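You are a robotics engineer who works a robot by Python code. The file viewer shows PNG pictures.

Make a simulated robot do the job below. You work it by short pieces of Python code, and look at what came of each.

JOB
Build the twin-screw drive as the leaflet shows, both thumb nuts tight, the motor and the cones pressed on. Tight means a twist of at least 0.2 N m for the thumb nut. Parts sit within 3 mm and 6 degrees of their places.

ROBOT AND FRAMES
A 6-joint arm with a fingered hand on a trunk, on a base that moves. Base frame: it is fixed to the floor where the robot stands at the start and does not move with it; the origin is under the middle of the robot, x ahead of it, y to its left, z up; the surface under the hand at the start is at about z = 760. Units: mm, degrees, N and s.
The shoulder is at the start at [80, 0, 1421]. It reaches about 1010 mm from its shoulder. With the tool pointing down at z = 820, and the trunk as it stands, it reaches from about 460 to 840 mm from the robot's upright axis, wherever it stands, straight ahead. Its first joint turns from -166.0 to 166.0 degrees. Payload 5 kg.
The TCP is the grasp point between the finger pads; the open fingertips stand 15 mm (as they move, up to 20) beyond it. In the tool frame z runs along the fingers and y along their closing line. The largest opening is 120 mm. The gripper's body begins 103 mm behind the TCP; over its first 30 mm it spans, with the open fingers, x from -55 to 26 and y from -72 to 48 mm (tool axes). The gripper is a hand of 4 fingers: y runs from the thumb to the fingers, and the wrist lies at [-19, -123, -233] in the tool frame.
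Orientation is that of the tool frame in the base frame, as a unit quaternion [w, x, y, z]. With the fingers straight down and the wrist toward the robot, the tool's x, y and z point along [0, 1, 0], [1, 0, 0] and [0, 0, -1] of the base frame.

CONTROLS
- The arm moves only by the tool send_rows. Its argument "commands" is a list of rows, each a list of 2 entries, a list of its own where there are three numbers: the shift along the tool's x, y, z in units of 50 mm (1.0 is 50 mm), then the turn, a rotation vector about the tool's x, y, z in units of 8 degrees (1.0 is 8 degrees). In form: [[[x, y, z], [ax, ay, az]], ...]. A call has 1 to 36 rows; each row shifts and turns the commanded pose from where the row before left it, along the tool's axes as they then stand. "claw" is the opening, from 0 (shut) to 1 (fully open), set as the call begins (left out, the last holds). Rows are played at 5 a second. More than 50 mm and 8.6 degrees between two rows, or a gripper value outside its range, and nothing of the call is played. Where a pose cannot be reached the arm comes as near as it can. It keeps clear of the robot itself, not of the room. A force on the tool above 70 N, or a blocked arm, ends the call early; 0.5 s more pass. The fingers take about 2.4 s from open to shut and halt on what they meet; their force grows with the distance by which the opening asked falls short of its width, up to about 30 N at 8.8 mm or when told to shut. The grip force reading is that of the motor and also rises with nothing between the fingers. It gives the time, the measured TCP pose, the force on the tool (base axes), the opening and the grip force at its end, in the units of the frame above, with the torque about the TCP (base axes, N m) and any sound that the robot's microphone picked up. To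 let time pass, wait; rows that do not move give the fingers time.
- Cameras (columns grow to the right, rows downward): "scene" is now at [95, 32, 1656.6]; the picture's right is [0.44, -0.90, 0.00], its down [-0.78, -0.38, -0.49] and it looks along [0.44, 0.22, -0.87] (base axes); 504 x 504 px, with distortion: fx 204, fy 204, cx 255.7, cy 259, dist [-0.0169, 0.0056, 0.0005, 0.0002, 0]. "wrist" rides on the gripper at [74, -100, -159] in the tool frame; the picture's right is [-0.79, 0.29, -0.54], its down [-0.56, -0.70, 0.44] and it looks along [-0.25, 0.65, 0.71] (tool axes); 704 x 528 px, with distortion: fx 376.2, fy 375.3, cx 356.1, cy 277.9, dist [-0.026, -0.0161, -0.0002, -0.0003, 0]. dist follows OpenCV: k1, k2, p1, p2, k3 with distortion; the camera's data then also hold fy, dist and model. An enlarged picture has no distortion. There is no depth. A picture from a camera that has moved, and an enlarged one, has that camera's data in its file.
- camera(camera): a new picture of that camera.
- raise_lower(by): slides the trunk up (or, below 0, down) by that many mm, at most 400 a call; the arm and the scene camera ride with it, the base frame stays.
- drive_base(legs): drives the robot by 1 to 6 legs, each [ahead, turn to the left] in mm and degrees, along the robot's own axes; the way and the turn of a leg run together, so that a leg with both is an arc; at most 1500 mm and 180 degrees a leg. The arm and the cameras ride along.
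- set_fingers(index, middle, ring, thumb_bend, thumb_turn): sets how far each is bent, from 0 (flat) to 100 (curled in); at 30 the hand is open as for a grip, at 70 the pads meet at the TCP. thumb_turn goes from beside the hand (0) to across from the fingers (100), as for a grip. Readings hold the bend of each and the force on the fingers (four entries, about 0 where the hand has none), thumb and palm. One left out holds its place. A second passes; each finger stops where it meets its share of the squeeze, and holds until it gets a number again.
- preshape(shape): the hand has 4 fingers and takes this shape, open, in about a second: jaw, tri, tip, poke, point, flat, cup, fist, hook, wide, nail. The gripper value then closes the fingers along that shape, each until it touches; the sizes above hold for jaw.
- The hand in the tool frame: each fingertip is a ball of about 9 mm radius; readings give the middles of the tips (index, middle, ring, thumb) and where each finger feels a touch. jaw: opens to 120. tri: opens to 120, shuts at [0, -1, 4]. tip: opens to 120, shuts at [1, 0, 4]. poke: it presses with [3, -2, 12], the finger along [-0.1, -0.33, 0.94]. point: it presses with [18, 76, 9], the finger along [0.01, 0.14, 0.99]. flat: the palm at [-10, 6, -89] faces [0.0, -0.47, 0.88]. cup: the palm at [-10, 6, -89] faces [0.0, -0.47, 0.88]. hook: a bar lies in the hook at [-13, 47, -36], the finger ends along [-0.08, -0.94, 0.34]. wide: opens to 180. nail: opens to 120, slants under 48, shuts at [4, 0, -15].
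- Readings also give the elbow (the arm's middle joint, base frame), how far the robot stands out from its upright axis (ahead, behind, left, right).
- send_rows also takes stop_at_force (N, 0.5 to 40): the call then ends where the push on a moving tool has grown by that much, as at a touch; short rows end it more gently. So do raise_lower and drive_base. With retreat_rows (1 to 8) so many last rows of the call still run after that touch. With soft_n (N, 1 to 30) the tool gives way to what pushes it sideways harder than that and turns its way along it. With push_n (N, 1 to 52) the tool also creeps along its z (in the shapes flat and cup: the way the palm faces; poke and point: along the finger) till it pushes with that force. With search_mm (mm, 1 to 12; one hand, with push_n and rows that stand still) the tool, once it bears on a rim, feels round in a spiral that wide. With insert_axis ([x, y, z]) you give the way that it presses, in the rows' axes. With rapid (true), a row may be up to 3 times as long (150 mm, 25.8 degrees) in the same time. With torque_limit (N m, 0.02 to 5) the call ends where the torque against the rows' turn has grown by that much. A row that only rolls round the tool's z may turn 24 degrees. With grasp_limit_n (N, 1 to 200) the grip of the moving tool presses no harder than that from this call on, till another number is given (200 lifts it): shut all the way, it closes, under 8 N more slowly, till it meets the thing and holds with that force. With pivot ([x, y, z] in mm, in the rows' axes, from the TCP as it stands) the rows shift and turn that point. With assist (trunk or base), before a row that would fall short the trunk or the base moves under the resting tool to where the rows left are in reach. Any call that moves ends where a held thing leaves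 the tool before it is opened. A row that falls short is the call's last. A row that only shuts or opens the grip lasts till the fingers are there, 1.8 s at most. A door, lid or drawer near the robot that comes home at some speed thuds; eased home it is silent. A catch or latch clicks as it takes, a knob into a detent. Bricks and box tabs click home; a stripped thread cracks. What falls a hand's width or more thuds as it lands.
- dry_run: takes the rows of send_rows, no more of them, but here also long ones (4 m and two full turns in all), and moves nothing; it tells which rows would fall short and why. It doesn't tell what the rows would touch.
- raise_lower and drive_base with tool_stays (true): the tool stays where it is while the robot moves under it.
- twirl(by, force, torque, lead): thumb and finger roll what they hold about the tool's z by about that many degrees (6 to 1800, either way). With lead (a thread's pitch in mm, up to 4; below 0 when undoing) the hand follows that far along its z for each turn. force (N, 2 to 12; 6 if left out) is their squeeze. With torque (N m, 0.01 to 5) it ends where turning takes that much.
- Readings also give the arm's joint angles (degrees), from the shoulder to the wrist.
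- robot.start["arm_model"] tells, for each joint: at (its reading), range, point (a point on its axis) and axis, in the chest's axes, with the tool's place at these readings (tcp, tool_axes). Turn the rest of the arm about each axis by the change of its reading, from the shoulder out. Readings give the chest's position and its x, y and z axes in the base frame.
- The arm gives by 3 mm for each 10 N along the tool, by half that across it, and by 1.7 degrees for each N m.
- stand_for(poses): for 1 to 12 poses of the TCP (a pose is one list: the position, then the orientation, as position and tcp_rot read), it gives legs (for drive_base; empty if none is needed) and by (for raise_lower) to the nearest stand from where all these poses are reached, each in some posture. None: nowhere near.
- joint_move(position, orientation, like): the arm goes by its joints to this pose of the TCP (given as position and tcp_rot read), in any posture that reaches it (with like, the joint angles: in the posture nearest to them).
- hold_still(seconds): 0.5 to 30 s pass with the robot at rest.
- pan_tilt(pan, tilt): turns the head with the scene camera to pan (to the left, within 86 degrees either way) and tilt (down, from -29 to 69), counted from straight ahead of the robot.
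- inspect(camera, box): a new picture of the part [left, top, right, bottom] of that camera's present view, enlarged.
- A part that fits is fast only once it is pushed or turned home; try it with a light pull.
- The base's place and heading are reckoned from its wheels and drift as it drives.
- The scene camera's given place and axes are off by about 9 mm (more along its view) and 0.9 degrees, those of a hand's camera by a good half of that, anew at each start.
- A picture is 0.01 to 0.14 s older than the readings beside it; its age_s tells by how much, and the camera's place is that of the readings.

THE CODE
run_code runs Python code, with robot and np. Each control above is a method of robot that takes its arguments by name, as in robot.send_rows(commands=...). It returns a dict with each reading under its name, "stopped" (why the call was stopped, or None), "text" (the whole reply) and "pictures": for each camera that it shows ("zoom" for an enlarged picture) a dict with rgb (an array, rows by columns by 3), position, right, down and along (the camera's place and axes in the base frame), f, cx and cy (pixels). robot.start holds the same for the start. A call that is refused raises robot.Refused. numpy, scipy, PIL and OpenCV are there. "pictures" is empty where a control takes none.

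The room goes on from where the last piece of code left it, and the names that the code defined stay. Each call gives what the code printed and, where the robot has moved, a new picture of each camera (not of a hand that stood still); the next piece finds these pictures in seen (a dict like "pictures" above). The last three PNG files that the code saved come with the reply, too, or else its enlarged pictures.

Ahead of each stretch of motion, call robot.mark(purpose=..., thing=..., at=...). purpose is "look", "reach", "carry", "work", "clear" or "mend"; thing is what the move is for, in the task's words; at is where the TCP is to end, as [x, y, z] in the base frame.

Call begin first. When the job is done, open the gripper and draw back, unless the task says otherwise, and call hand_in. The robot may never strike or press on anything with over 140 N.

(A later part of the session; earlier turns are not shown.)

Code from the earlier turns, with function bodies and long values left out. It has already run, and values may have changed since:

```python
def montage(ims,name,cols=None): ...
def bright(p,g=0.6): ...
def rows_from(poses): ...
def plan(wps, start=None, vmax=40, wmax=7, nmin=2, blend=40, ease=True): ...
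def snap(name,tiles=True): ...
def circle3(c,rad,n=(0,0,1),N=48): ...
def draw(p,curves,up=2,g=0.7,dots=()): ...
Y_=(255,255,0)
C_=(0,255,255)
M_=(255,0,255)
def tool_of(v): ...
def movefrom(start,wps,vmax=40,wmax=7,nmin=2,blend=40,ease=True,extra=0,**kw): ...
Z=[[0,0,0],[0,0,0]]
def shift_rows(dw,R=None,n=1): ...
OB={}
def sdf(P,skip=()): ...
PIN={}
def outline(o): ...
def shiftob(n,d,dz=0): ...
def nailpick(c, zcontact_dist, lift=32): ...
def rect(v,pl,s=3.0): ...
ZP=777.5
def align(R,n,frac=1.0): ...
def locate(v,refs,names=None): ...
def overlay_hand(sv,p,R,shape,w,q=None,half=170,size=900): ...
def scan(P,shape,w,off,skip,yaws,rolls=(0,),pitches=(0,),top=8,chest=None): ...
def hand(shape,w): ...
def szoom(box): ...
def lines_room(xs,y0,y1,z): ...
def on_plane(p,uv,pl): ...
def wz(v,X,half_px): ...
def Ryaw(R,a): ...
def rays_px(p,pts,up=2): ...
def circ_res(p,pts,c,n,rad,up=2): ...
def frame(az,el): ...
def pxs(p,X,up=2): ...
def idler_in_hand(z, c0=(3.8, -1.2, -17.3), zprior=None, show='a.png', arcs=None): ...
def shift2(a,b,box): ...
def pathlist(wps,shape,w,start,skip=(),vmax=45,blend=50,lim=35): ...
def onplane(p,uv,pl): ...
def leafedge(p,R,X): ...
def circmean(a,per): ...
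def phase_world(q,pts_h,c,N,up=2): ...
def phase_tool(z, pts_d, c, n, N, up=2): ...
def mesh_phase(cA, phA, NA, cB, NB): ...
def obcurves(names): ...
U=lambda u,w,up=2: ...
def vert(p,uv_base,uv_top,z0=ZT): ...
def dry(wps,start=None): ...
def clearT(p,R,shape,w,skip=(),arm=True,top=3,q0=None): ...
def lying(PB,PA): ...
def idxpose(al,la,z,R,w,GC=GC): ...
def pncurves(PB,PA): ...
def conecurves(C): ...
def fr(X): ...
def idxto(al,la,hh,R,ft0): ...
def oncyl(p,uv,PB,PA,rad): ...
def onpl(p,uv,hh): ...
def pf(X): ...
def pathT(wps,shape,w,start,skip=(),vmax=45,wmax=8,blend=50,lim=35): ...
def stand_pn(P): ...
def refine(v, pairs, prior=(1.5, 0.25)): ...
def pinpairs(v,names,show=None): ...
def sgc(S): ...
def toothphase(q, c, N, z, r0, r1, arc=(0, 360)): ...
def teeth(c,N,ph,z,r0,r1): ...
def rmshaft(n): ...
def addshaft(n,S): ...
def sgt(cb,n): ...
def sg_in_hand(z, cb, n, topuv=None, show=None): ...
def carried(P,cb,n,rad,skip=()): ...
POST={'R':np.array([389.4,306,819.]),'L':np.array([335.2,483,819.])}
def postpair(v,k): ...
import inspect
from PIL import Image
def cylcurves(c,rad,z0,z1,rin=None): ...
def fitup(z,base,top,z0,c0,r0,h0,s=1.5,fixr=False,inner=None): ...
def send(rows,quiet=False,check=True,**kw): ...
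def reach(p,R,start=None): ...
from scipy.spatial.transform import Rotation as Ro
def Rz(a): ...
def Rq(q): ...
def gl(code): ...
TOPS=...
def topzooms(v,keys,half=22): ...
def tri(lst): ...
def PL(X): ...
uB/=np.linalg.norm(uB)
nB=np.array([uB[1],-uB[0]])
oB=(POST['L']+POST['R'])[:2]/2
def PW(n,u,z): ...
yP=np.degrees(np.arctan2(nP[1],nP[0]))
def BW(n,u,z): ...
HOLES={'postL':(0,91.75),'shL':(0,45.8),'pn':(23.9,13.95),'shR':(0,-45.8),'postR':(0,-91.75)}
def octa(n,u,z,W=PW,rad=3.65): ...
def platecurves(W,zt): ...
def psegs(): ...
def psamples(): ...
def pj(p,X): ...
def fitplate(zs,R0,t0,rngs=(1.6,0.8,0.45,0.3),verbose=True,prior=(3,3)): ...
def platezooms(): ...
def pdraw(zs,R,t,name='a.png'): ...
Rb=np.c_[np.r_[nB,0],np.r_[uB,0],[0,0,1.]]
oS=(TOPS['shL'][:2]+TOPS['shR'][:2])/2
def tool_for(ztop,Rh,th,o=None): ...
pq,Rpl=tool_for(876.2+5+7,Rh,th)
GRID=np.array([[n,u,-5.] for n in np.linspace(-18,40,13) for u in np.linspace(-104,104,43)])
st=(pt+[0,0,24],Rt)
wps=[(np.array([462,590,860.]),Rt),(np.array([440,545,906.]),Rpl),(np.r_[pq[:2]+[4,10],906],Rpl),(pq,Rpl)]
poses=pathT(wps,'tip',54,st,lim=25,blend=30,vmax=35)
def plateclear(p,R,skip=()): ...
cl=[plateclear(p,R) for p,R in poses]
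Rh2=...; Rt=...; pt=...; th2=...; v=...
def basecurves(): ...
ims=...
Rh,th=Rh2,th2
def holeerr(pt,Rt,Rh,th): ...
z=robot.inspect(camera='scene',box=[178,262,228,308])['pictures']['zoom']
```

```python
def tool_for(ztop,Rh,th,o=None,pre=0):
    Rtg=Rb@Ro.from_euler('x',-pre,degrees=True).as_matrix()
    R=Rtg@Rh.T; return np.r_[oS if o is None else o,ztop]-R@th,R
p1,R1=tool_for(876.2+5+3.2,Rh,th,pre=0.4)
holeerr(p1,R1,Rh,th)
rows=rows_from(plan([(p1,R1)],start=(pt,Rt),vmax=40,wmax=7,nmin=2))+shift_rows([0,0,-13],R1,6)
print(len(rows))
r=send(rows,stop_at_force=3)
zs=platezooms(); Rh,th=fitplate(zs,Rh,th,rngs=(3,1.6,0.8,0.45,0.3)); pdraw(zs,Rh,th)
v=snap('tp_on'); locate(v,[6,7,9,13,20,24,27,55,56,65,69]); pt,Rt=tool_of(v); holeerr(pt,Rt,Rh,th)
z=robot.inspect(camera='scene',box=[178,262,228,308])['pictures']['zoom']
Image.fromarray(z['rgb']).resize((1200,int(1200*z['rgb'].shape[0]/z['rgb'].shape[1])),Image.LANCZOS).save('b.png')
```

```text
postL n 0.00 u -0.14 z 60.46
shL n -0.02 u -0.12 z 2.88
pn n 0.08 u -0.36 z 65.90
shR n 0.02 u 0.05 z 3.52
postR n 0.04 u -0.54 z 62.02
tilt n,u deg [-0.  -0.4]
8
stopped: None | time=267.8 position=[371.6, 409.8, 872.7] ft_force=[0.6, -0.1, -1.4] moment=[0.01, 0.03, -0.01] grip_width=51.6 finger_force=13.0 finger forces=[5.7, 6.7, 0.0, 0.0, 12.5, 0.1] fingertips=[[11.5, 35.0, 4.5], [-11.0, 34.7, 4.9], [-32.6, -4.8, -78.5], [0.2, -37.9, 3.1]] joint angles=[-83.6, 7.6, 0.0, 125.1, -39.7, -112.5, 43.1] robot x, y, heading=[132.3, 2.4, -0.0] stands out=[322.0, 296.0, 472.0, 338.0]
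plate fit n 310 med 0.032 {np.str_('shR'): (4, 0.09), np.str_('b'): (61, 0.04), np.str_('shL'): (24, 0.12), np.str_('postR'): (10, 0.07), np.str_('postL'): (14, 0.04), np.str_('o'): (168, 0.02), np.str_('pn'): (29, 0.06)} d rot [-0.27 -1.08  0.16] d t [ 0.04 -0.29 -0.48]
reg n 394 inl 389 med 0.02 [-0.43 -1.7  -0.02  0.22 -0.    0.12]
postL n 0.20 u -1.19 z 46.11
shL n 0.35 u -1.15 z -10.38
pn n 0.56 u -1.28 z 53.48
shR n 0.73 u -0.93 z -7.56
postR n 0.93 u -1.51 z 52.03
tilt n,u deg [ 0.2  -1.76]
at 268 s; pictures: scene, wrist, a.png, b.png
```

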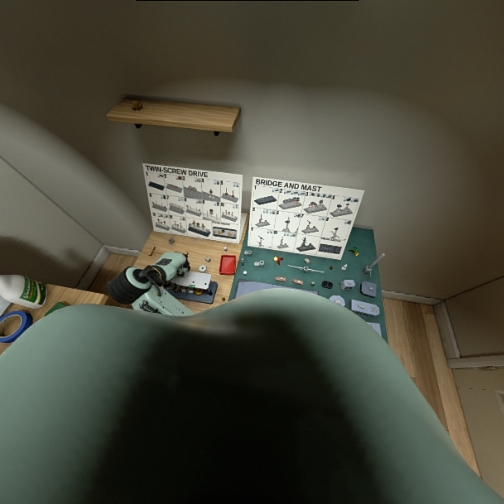

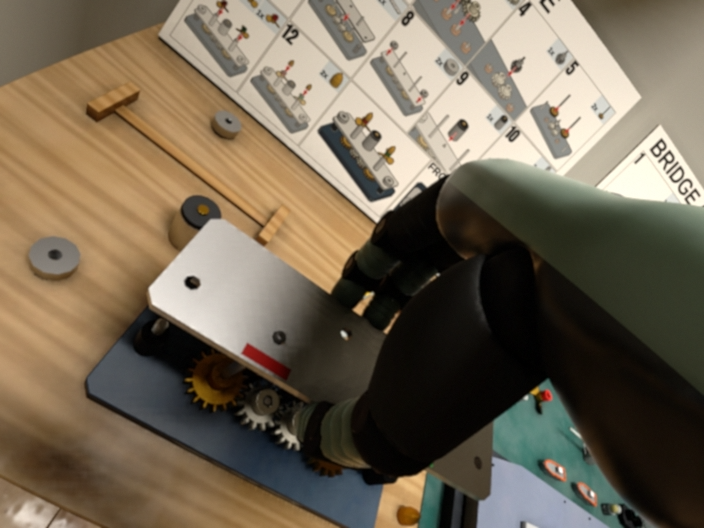

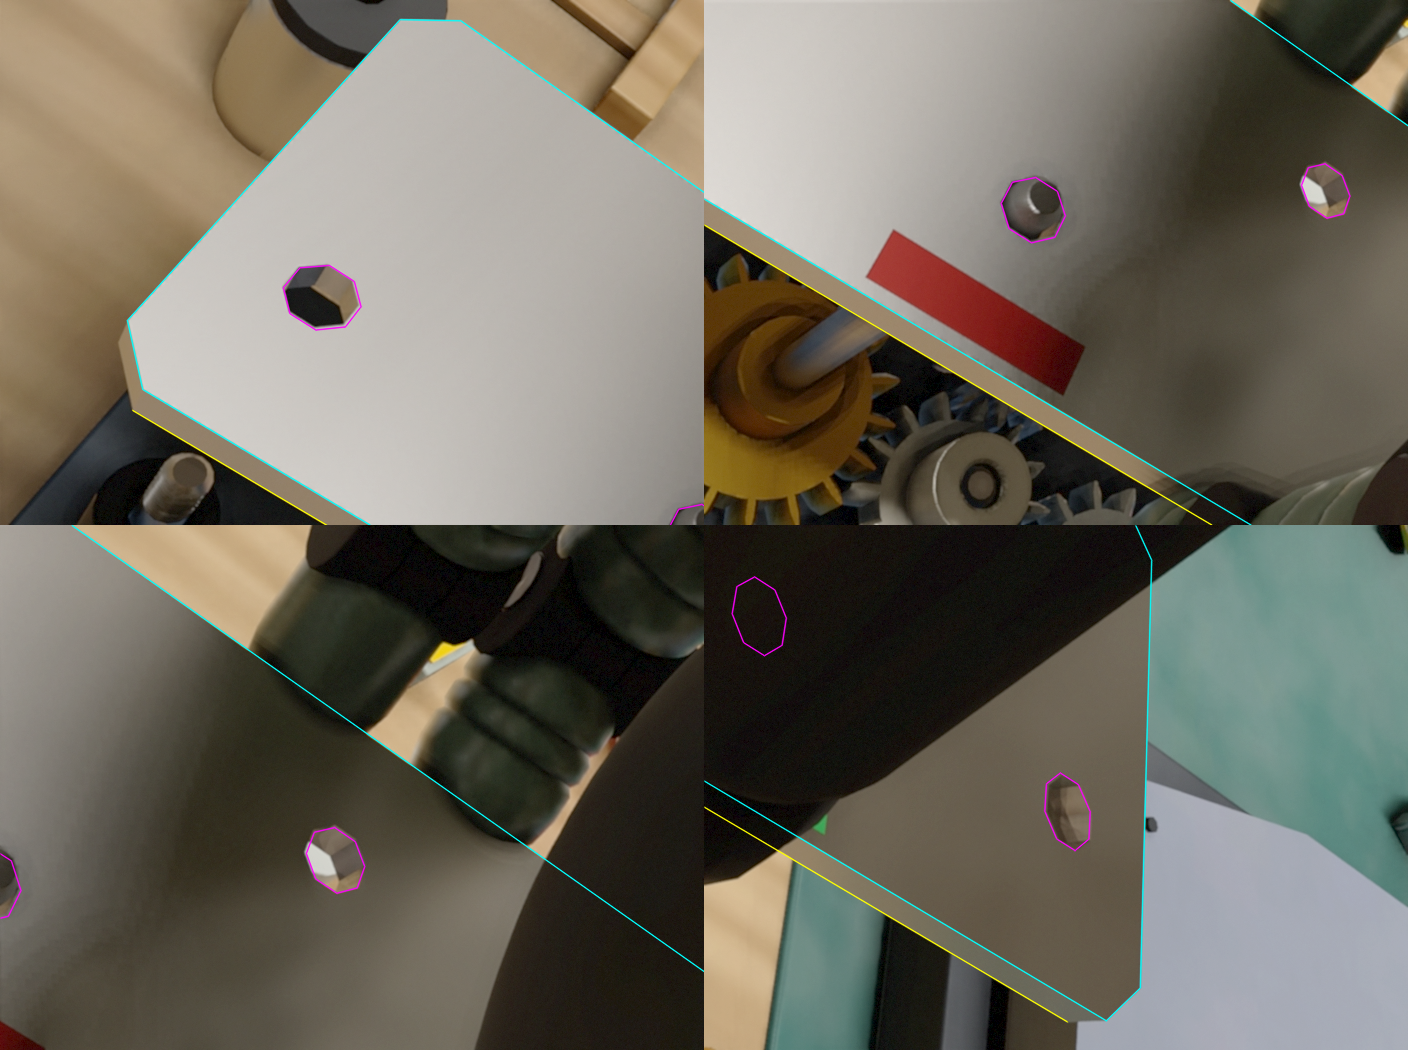

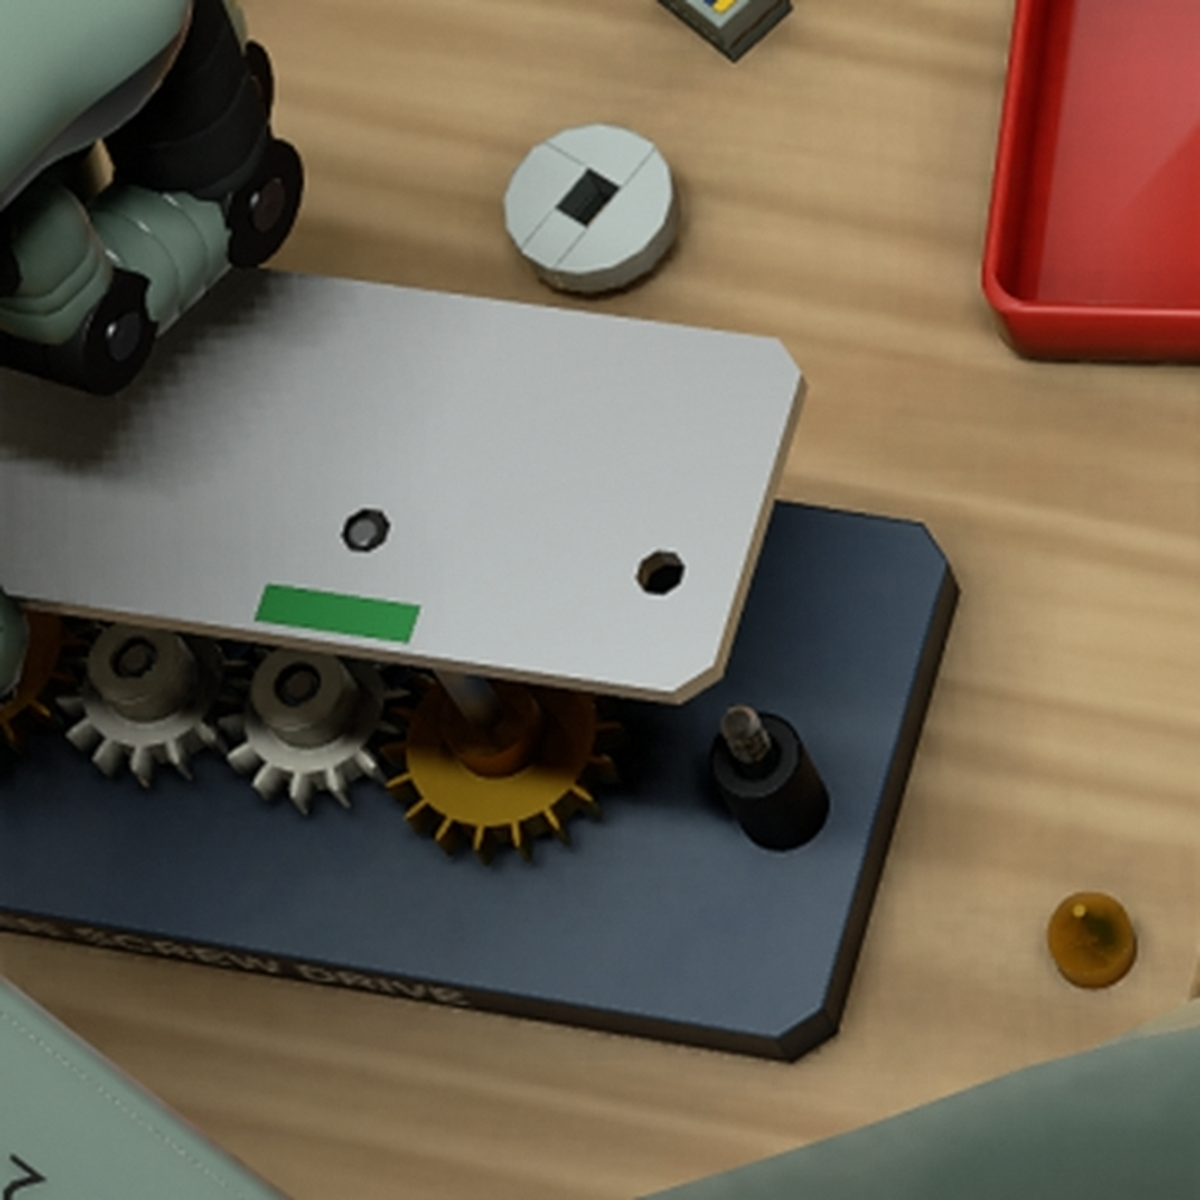

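```python
zc=(pt+Rt@th)[2]
p1,R1=tool_for(zc-4,Rh,th,pre=0.3)
rows=rows_from(plan([(p1,R1)],start=(pt,Rt),vmax=40,wmax=7,nmin=2))+shift_rows([0,0,-(zc-4-5-822.5)],R1,8)
r=send(rows,stop_at_force=3.5)
zs=platezooms(); Rh,th=fitplate(zs,Rh,th,rngs=(3,1.6,0.8,0.45,0.3)); pdraw(zs,Rh,th)
v=snap('tp_mid'); locate(v,[6,7,9,13,20,24,27,55,56,65,69,70]); pt,Rt=tool_of(v); holeerr(pt,Rt,Rh,th)
z=robot.inspect(camera='scene',box=[178,262,228,308])['pictures']['zoom']
Image.fromarray(z['rgb']).resize((1200,int(1200*z['rgb'].shape[0]/z['rgb'].shape[1])),Image.LANCZOS).save('b.png')
```

```text
stopped: None | time=270.2 position=[370.4, 412.8, 829.7] ft_force=[0.4, -0.7, -2.6] moment=[-0.01, 0.03, -0.02] grip_width=51.6 finger_force=13.5 finger forces=[5.8, 6.7, 0.0, 0.0, 12.4, 0.0] fingertips=[[11.5, 35.0, 4.5], [-11.0, 34.7, 4.9], [-32.6, -4.8, -78.5], [0.2, -37.9, 3.1]] joint angles=[-83.4, 3.7, 0.0, 121.3, -37.0, -105.9, 49.6] robot x, y, heading=[132.3, 2.4, -0.0] stands out=[321.0, 296.0, 470.0, 338.0]
plate fit n 322 med 0.034 {np.str_('shR'): (6, 0.08), np.str_('b'): (62, 0.04), np.str_('shL'): (19, 0.12), np.str_('postR'): (20, 0.04), np.str_('postL'): (15, 0.05), np.str_('o'): (168, 0.02), np.str_('pn'): (32, 0.08)} d rot [-0.02 -0.21 -0.1 ] d t [-0.11  0.01 -0.13]
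reg n 329 inl 325 med 0.03 [-0.65 -2.43 -0.4   0.12 -0.04  0.11]
postL n 0.01 u 0.71 z 3.66
shL n -0.14 u 0.73 z -53.87
pn n -0.13 u 0.42 z 9.13
shR n -0.36 u 0.90 z -53.14
postR n -0.46 u 0.31 z 5.41
tilt n,u deg [-0.14 -0.46]
at 270 s; pictures: scene, wrist, a.png, b.png
```

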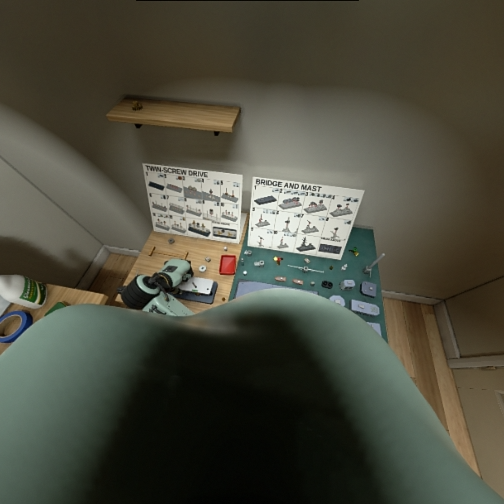

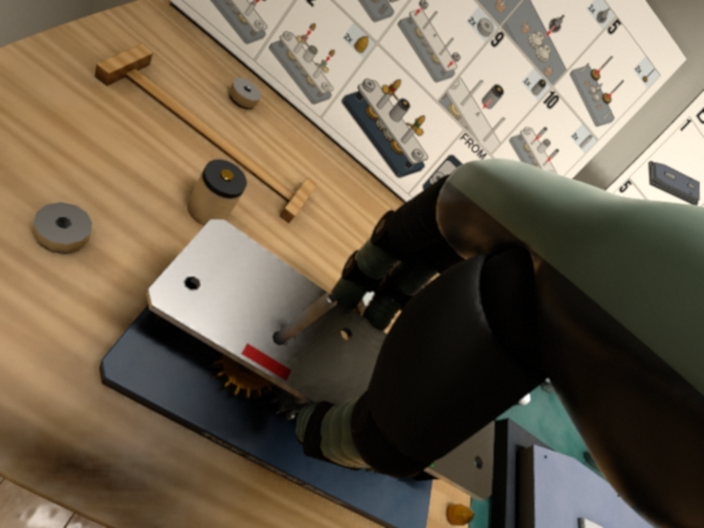

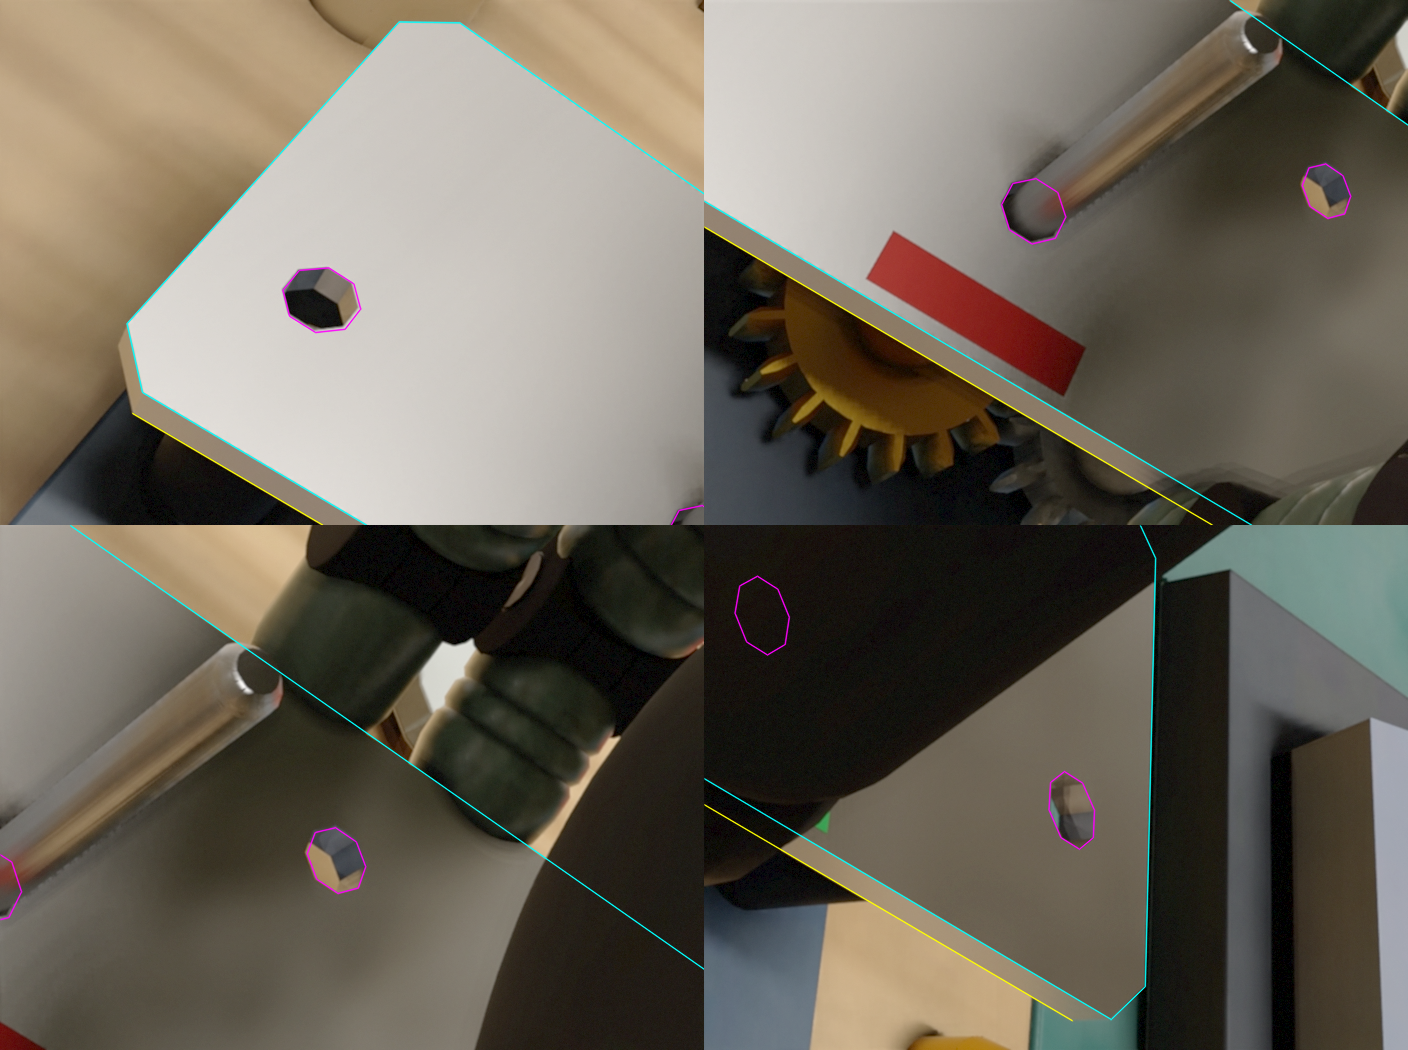

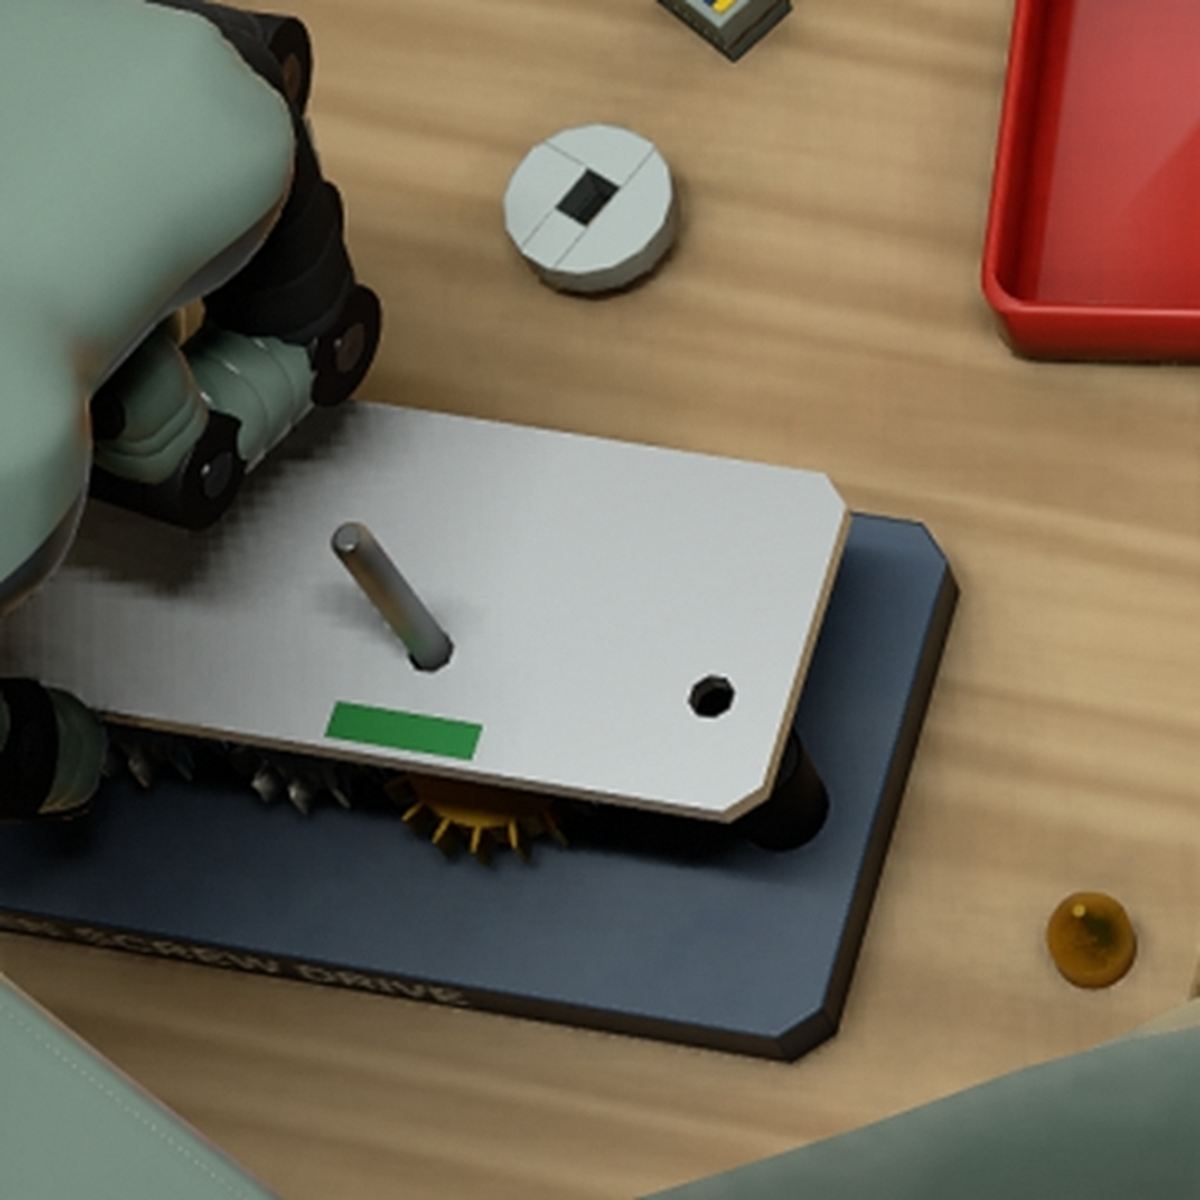

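```python
d=np.r_[-0.5*uB+0.2*nB,-2.0]
rows=shift_rows(d,Rt,1)+shift_rows([0,0,-15],Rt,5)+shift_rows([0,0,-4.5],Rt,3)
r=send(rows,stop_at_force=4.5)
zs=platezooms(); Rh,th=fitplate(zs,Rh,th,rngs=(3,1.6,0.8,0.45,0.3)); pdraw(zs,Rh,th)
v=snap('tp_seat'); locate(v,[6,7,9,13,20,24,27,55,56,65,69,70,71]); pt,Rt=tool_of(v); holeerr(pt,Rt,Rh,th); print(pt,(pt+Rt@th))
z=robot.inspect(camera='scene',box=[178,262,228,308])['pictures']['zoom']
Image.fromarray(z['rgb']).resize((1200,int(1200*z['rgb'].shape[0]/z['rgb'].shape[1])),Image.LANCZOS).save('b.png')
```

```text
stopped: stopped in row 9: the force on the tool changed by as much as was asked; the commanded pose now lies on the row's line, as far along as the tool got | time=272.6 position=[370.9, 411.3, 812.0] ft_force=[0.0, 0.4, -0.7] moment=[0.04, 0.0, 0.01] grip_width=52.3 finger_force=13.4 finger forces=[6.1, 6.8, 0.1, 0.0, 12.4, 0.0] fingertips=[[11.5, 35.0, 4.5], [-12.4, 34.7, 4.3], [-32.6, -4.8, -78.5], [0.2, -37.9, 3.1]] joint angles=[-83.3, 2.4, 0.0, 119.6, -36.5, -103.4, 51.4] robot x, y, heading=[132.3, 2.4, -0.0] stands out=[322.0, 296.0, 469.0, 338.0]
NOTE ["stopped in row 9: the force on the tool changed by as much as was asked; the commanded pose now lies on the row's line, as far along as the tool got"]
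plate fit n 314 med 0.028 {np.str_('shR'): (3, 0.06), np.str_('b'): (63, 0.06), np.str_('shL'): (22, 0.07), np.str_('postR'): (11, 0.08), np.str_('postL'): (10, 0.05), np.str_('o'): (161, 0.01), np.str_('pn'): (44, 0.03)} d rot [ 0.08  0.55 -0.1 ] d t [-0.03  0.18 -0.09]
reg n 370 inl 367 med 0.03 [-0.5  -1.5  -0.23  0.11 -0.12  0.  ]
postL n 0.28 u -0.02 z -12.13
shL n 0.22 u 0.00 z -70.16
pn n 0.28 u -0.26 z -7.55
shR n 0.16 u 0.17 z -70.41
postR n 0.14 u -0.42 z -12.36
tilt n,u deg [-0.24  0.16]
[370.41 409.48 812.06] [362.34 395.8  810.92]
at 273 s; pictures: scene, wrist, a.png, b.png
```

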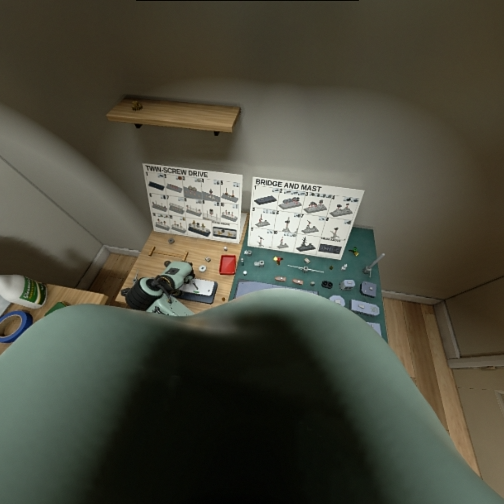

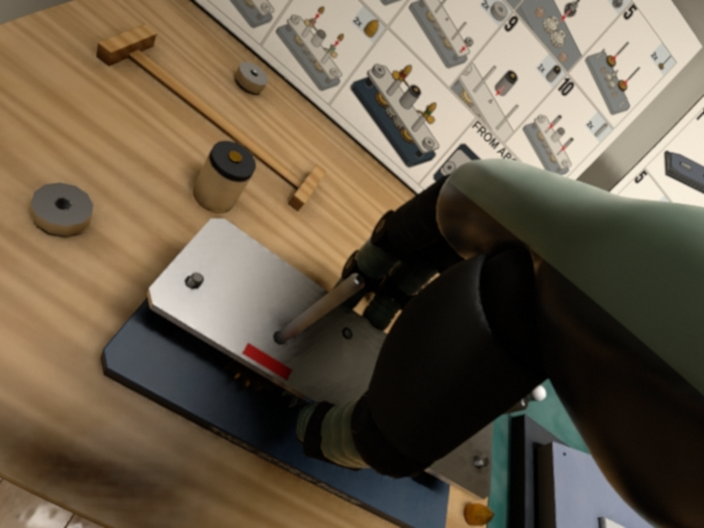

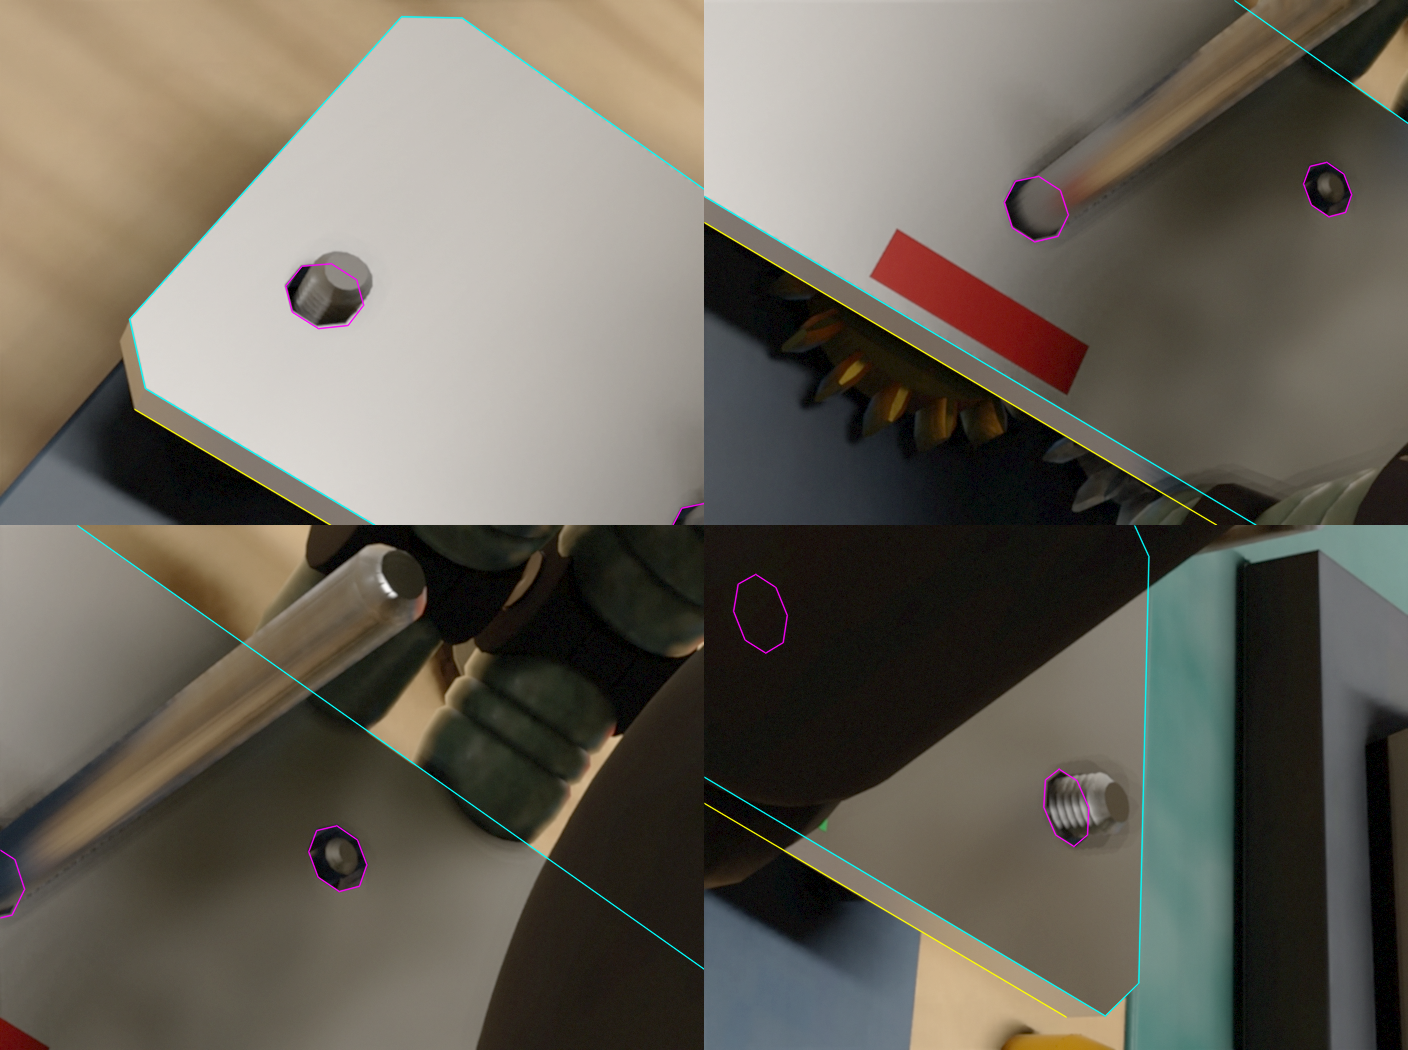

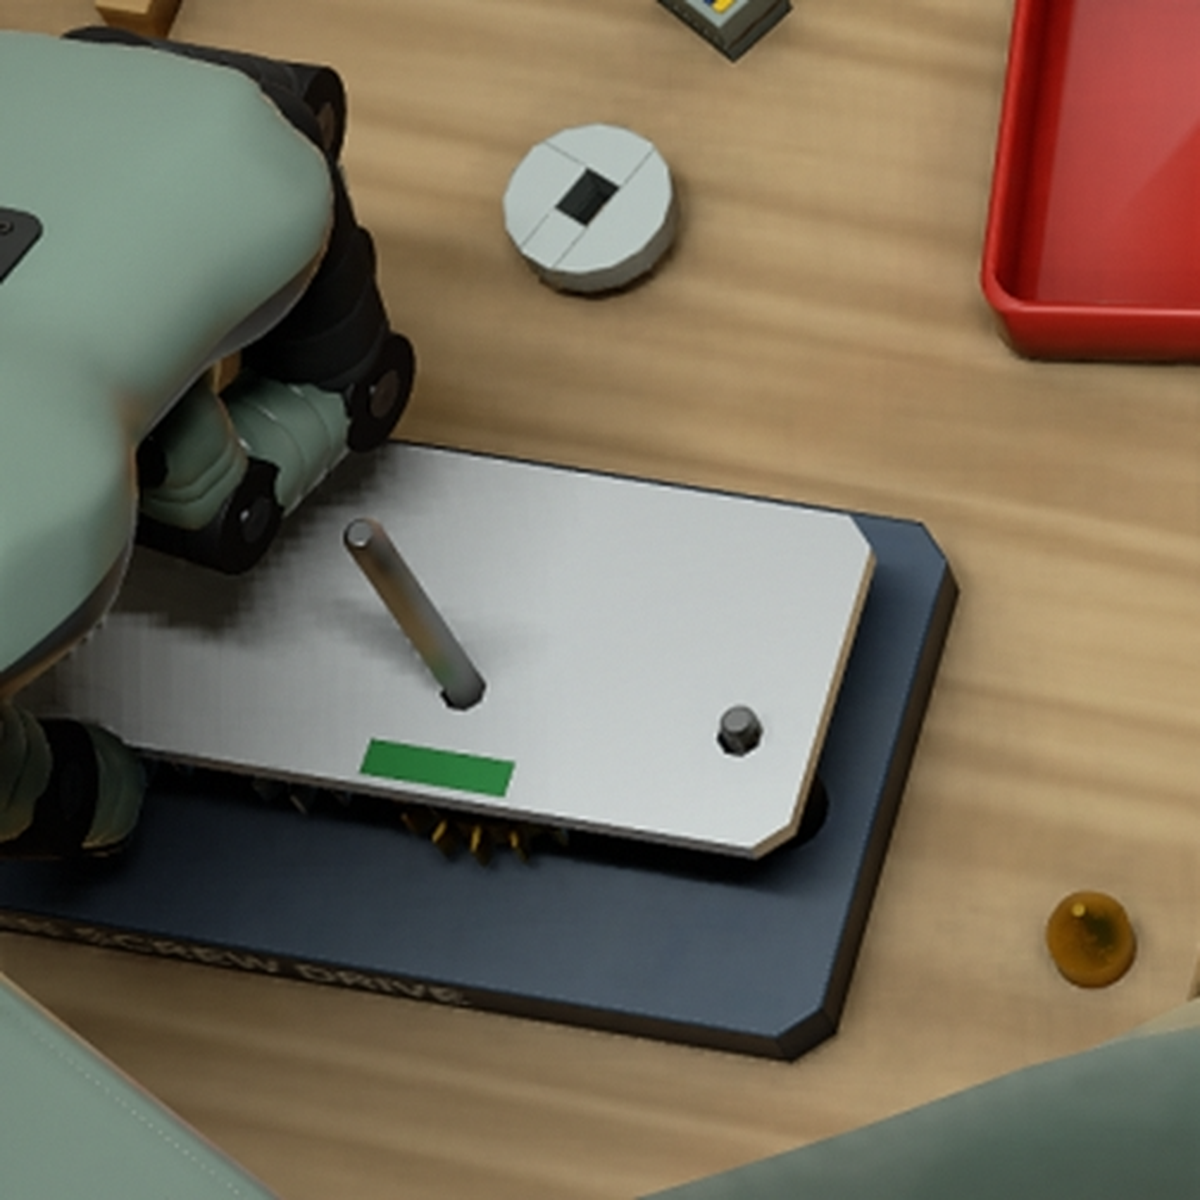

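```python
d=np.r_[0.1*uB-0.2*nB,-3.8]
r=send(shift_rows(d,Rt,4)+[Z,Z],stop_at_force=5)
print([l for l in r['text'].split('\n') if 'force' in l])
zs=platezooms(); Rh,th=fitplate(zs,Rh,th,rngs=(3,1.6,0.8,0.45,0.3)); pdraw(zs,Rh,th)
v=snap('tp_seat2'); locate(v,[6,7,9,13,20,24,27,55,56,65,69,70,71]); pt,Rt=tool_of(v); holeerr(pt,Rt,Rh,th); print(pt,(pt+Rt@th))
z=robot.inspect(camera='scene',box=[178,262,228,308])['pictures']['zoom']
Image.fromarray(z['rgb']).resize((1200,int(1200*z['rgb'].shape[0]/z['rgb'].shape[1])),Image.LANCZOS).save('b.png')
```

```text
stopped: stopped in row 5: the force on the tool changed by as much as was asked; the commanded pose now lies on the row's line, as far along as the tool got | time=274.1 position=[370.8, 411.4, 811.8] ft_force=[-0.8, 0.0, 0.8] moment=[0.05, 0.01, 0.0] grip_width=52.3 finger_force=12.6 finger forces=[6.3, 6.6, 0.1, 0.1, 12.8, 0.1] fingertips=[[11.5, 35.0, 4.5], [-12.4, 34.7, 4.3], [-32.6, -4.8, -78.5], [0.2, -37.9, 3.1]] joint angles=[-83.3, 2.5, 0.0, 119.5, -36.5, -103.5, 51.5] robot x, y, heading=[132.3, 2.4, -0.0] stands out=[322.0, 296.0, 469.0, 338.0]
NOTE ["stopped in row 5: the force on the tool changed by as much as was asked; the commanded pose now lies on the row's line, as far along as the tool got"]
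['ft_force: [-0.8, 0.0, 0.8]', 'finger_force: 12.6', 'finger forces: [6.3, 6.6, 0.1, 0.1, 12.8, 0.1]', "stopped in row 5: the force on the tool changed by as much as was asked; the commanded pose now lies on the row's line, as far along as the tool got"]
plate fit n 316 med 0.029 {np.str_('shR'): (1, 0.01), np.str_('b'): (61, 0.06), np.str_('shL'): (21, 0.05), np.str_('postR'): (11, 0.08), np.str_('postL'): (10, 0.05), np.str_('o'): (169, 0.02), np.str_('pn'): (43, 0.04)} d rot [ 0.18  0.01 -0.02] d t [-0.06  0.15 -0.24]
reg n 372 inl 367 med 0.03 [-0.57 -1.56 -0.4   0.12 -0.11  0.  ]
postL n 0.32 u 0.01 z -12.25
shL n 0.25 u 0.03 z -70.27
pn n 0.31 u -0.23 z -7.73
shR n 0.19 u 0.20 z -70.51
postR n 0.17 u -0.40 z -12.45
tilt n,u deg [-0.43  0.15]
[370.3  409.53 811.71] [362.38 395.84 810.81]
at 274 s; pictures: scene, wrist, a.png, b.png
```

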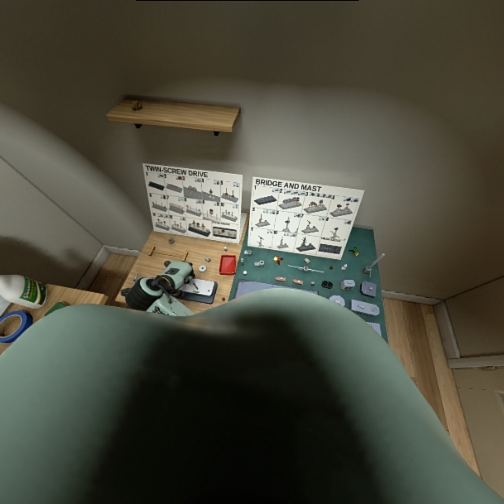

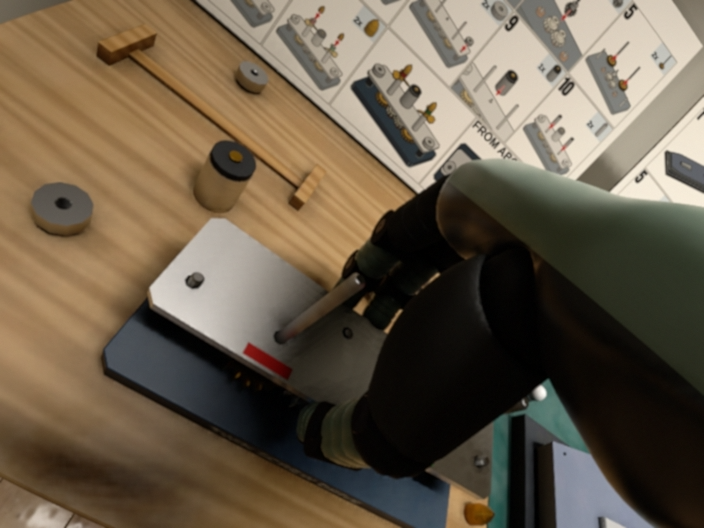

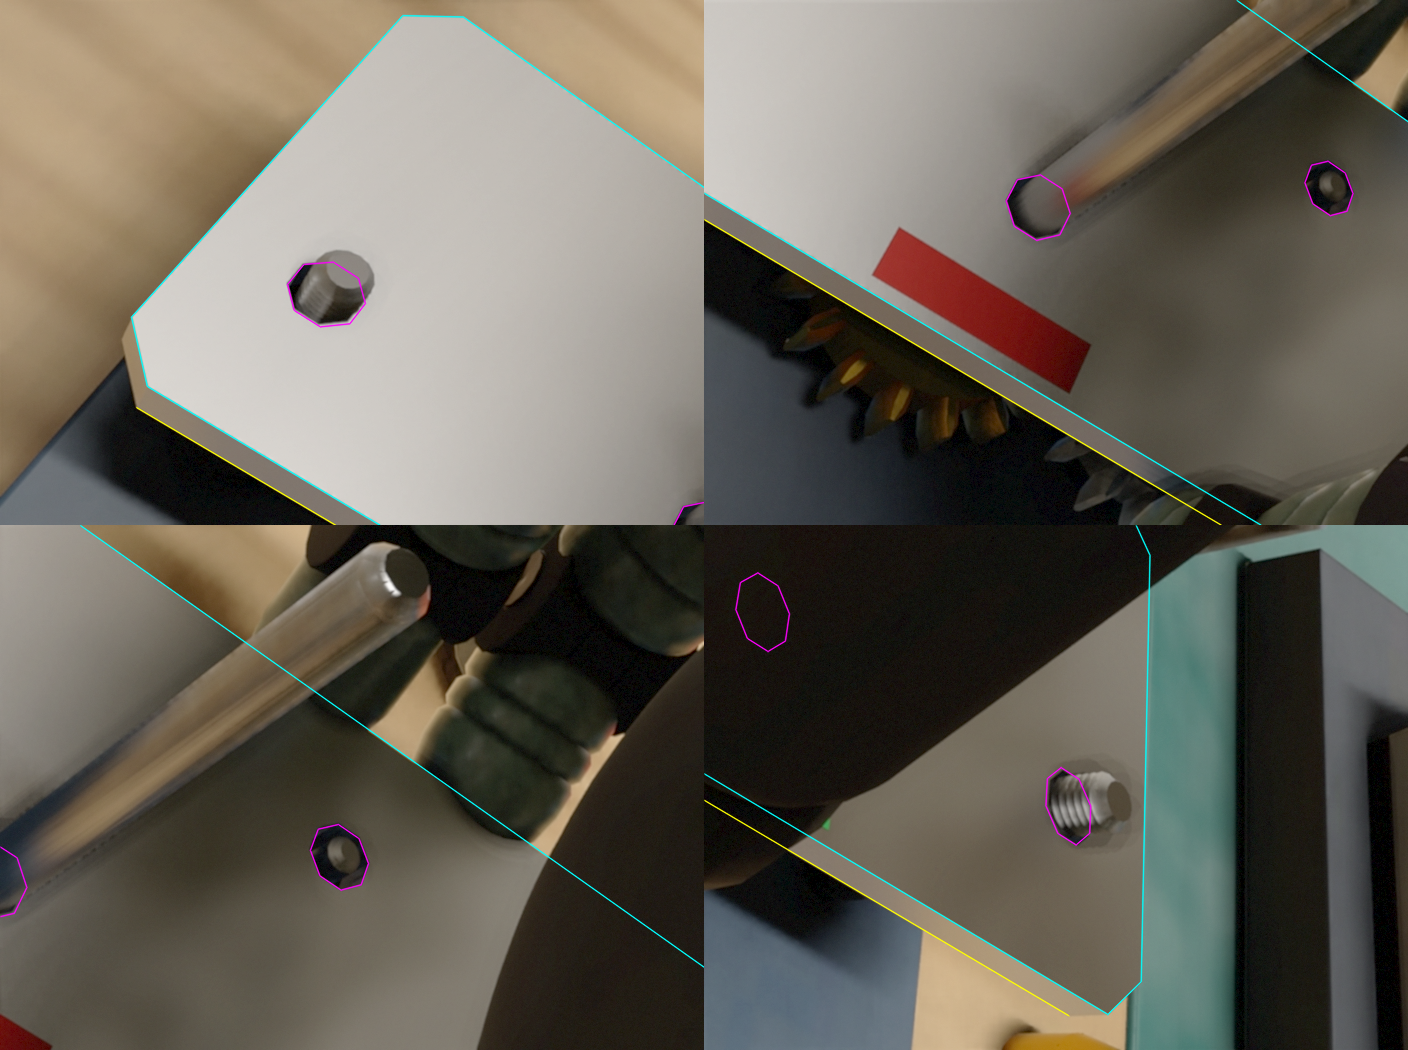

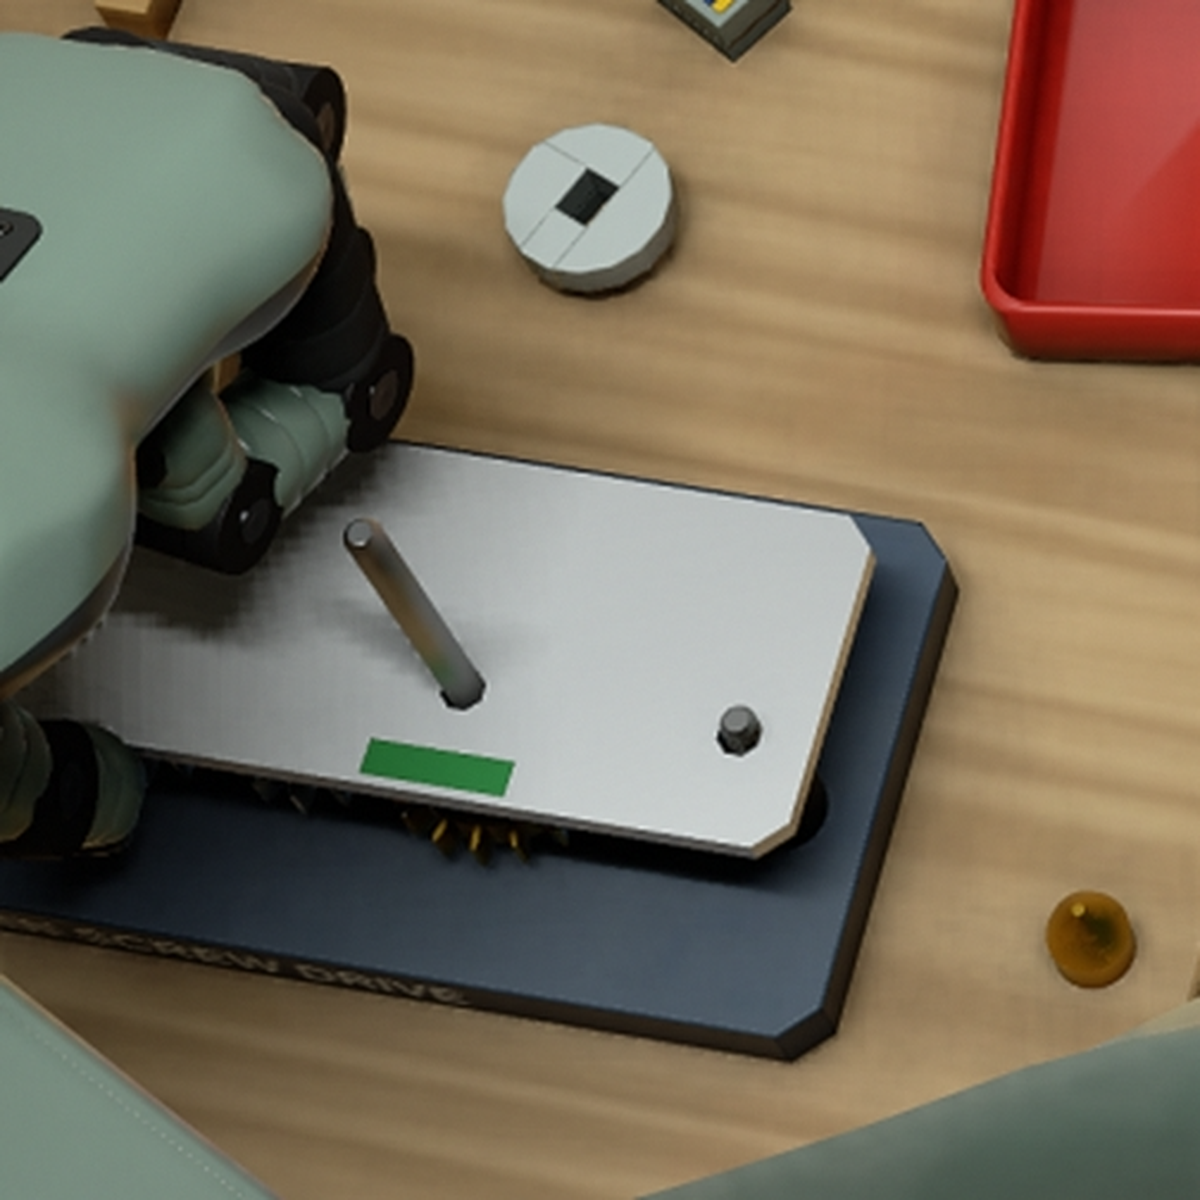

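```python
ims=[]
for b in ([415,5,505,72],[455,60,545,128],[345,55,455,165]):
    z=robot.inspect(camera='wrist',box=b)['pictures']['zoom']; ims.append(z['rgb'])
for n,x in zip('abc',ims): Image.fromarray(x).resize((1408,1050),Image.LANCZOS).save(n+'.png')
```

```text
at 274 s; pictures: a.png, b.png, c.png
```

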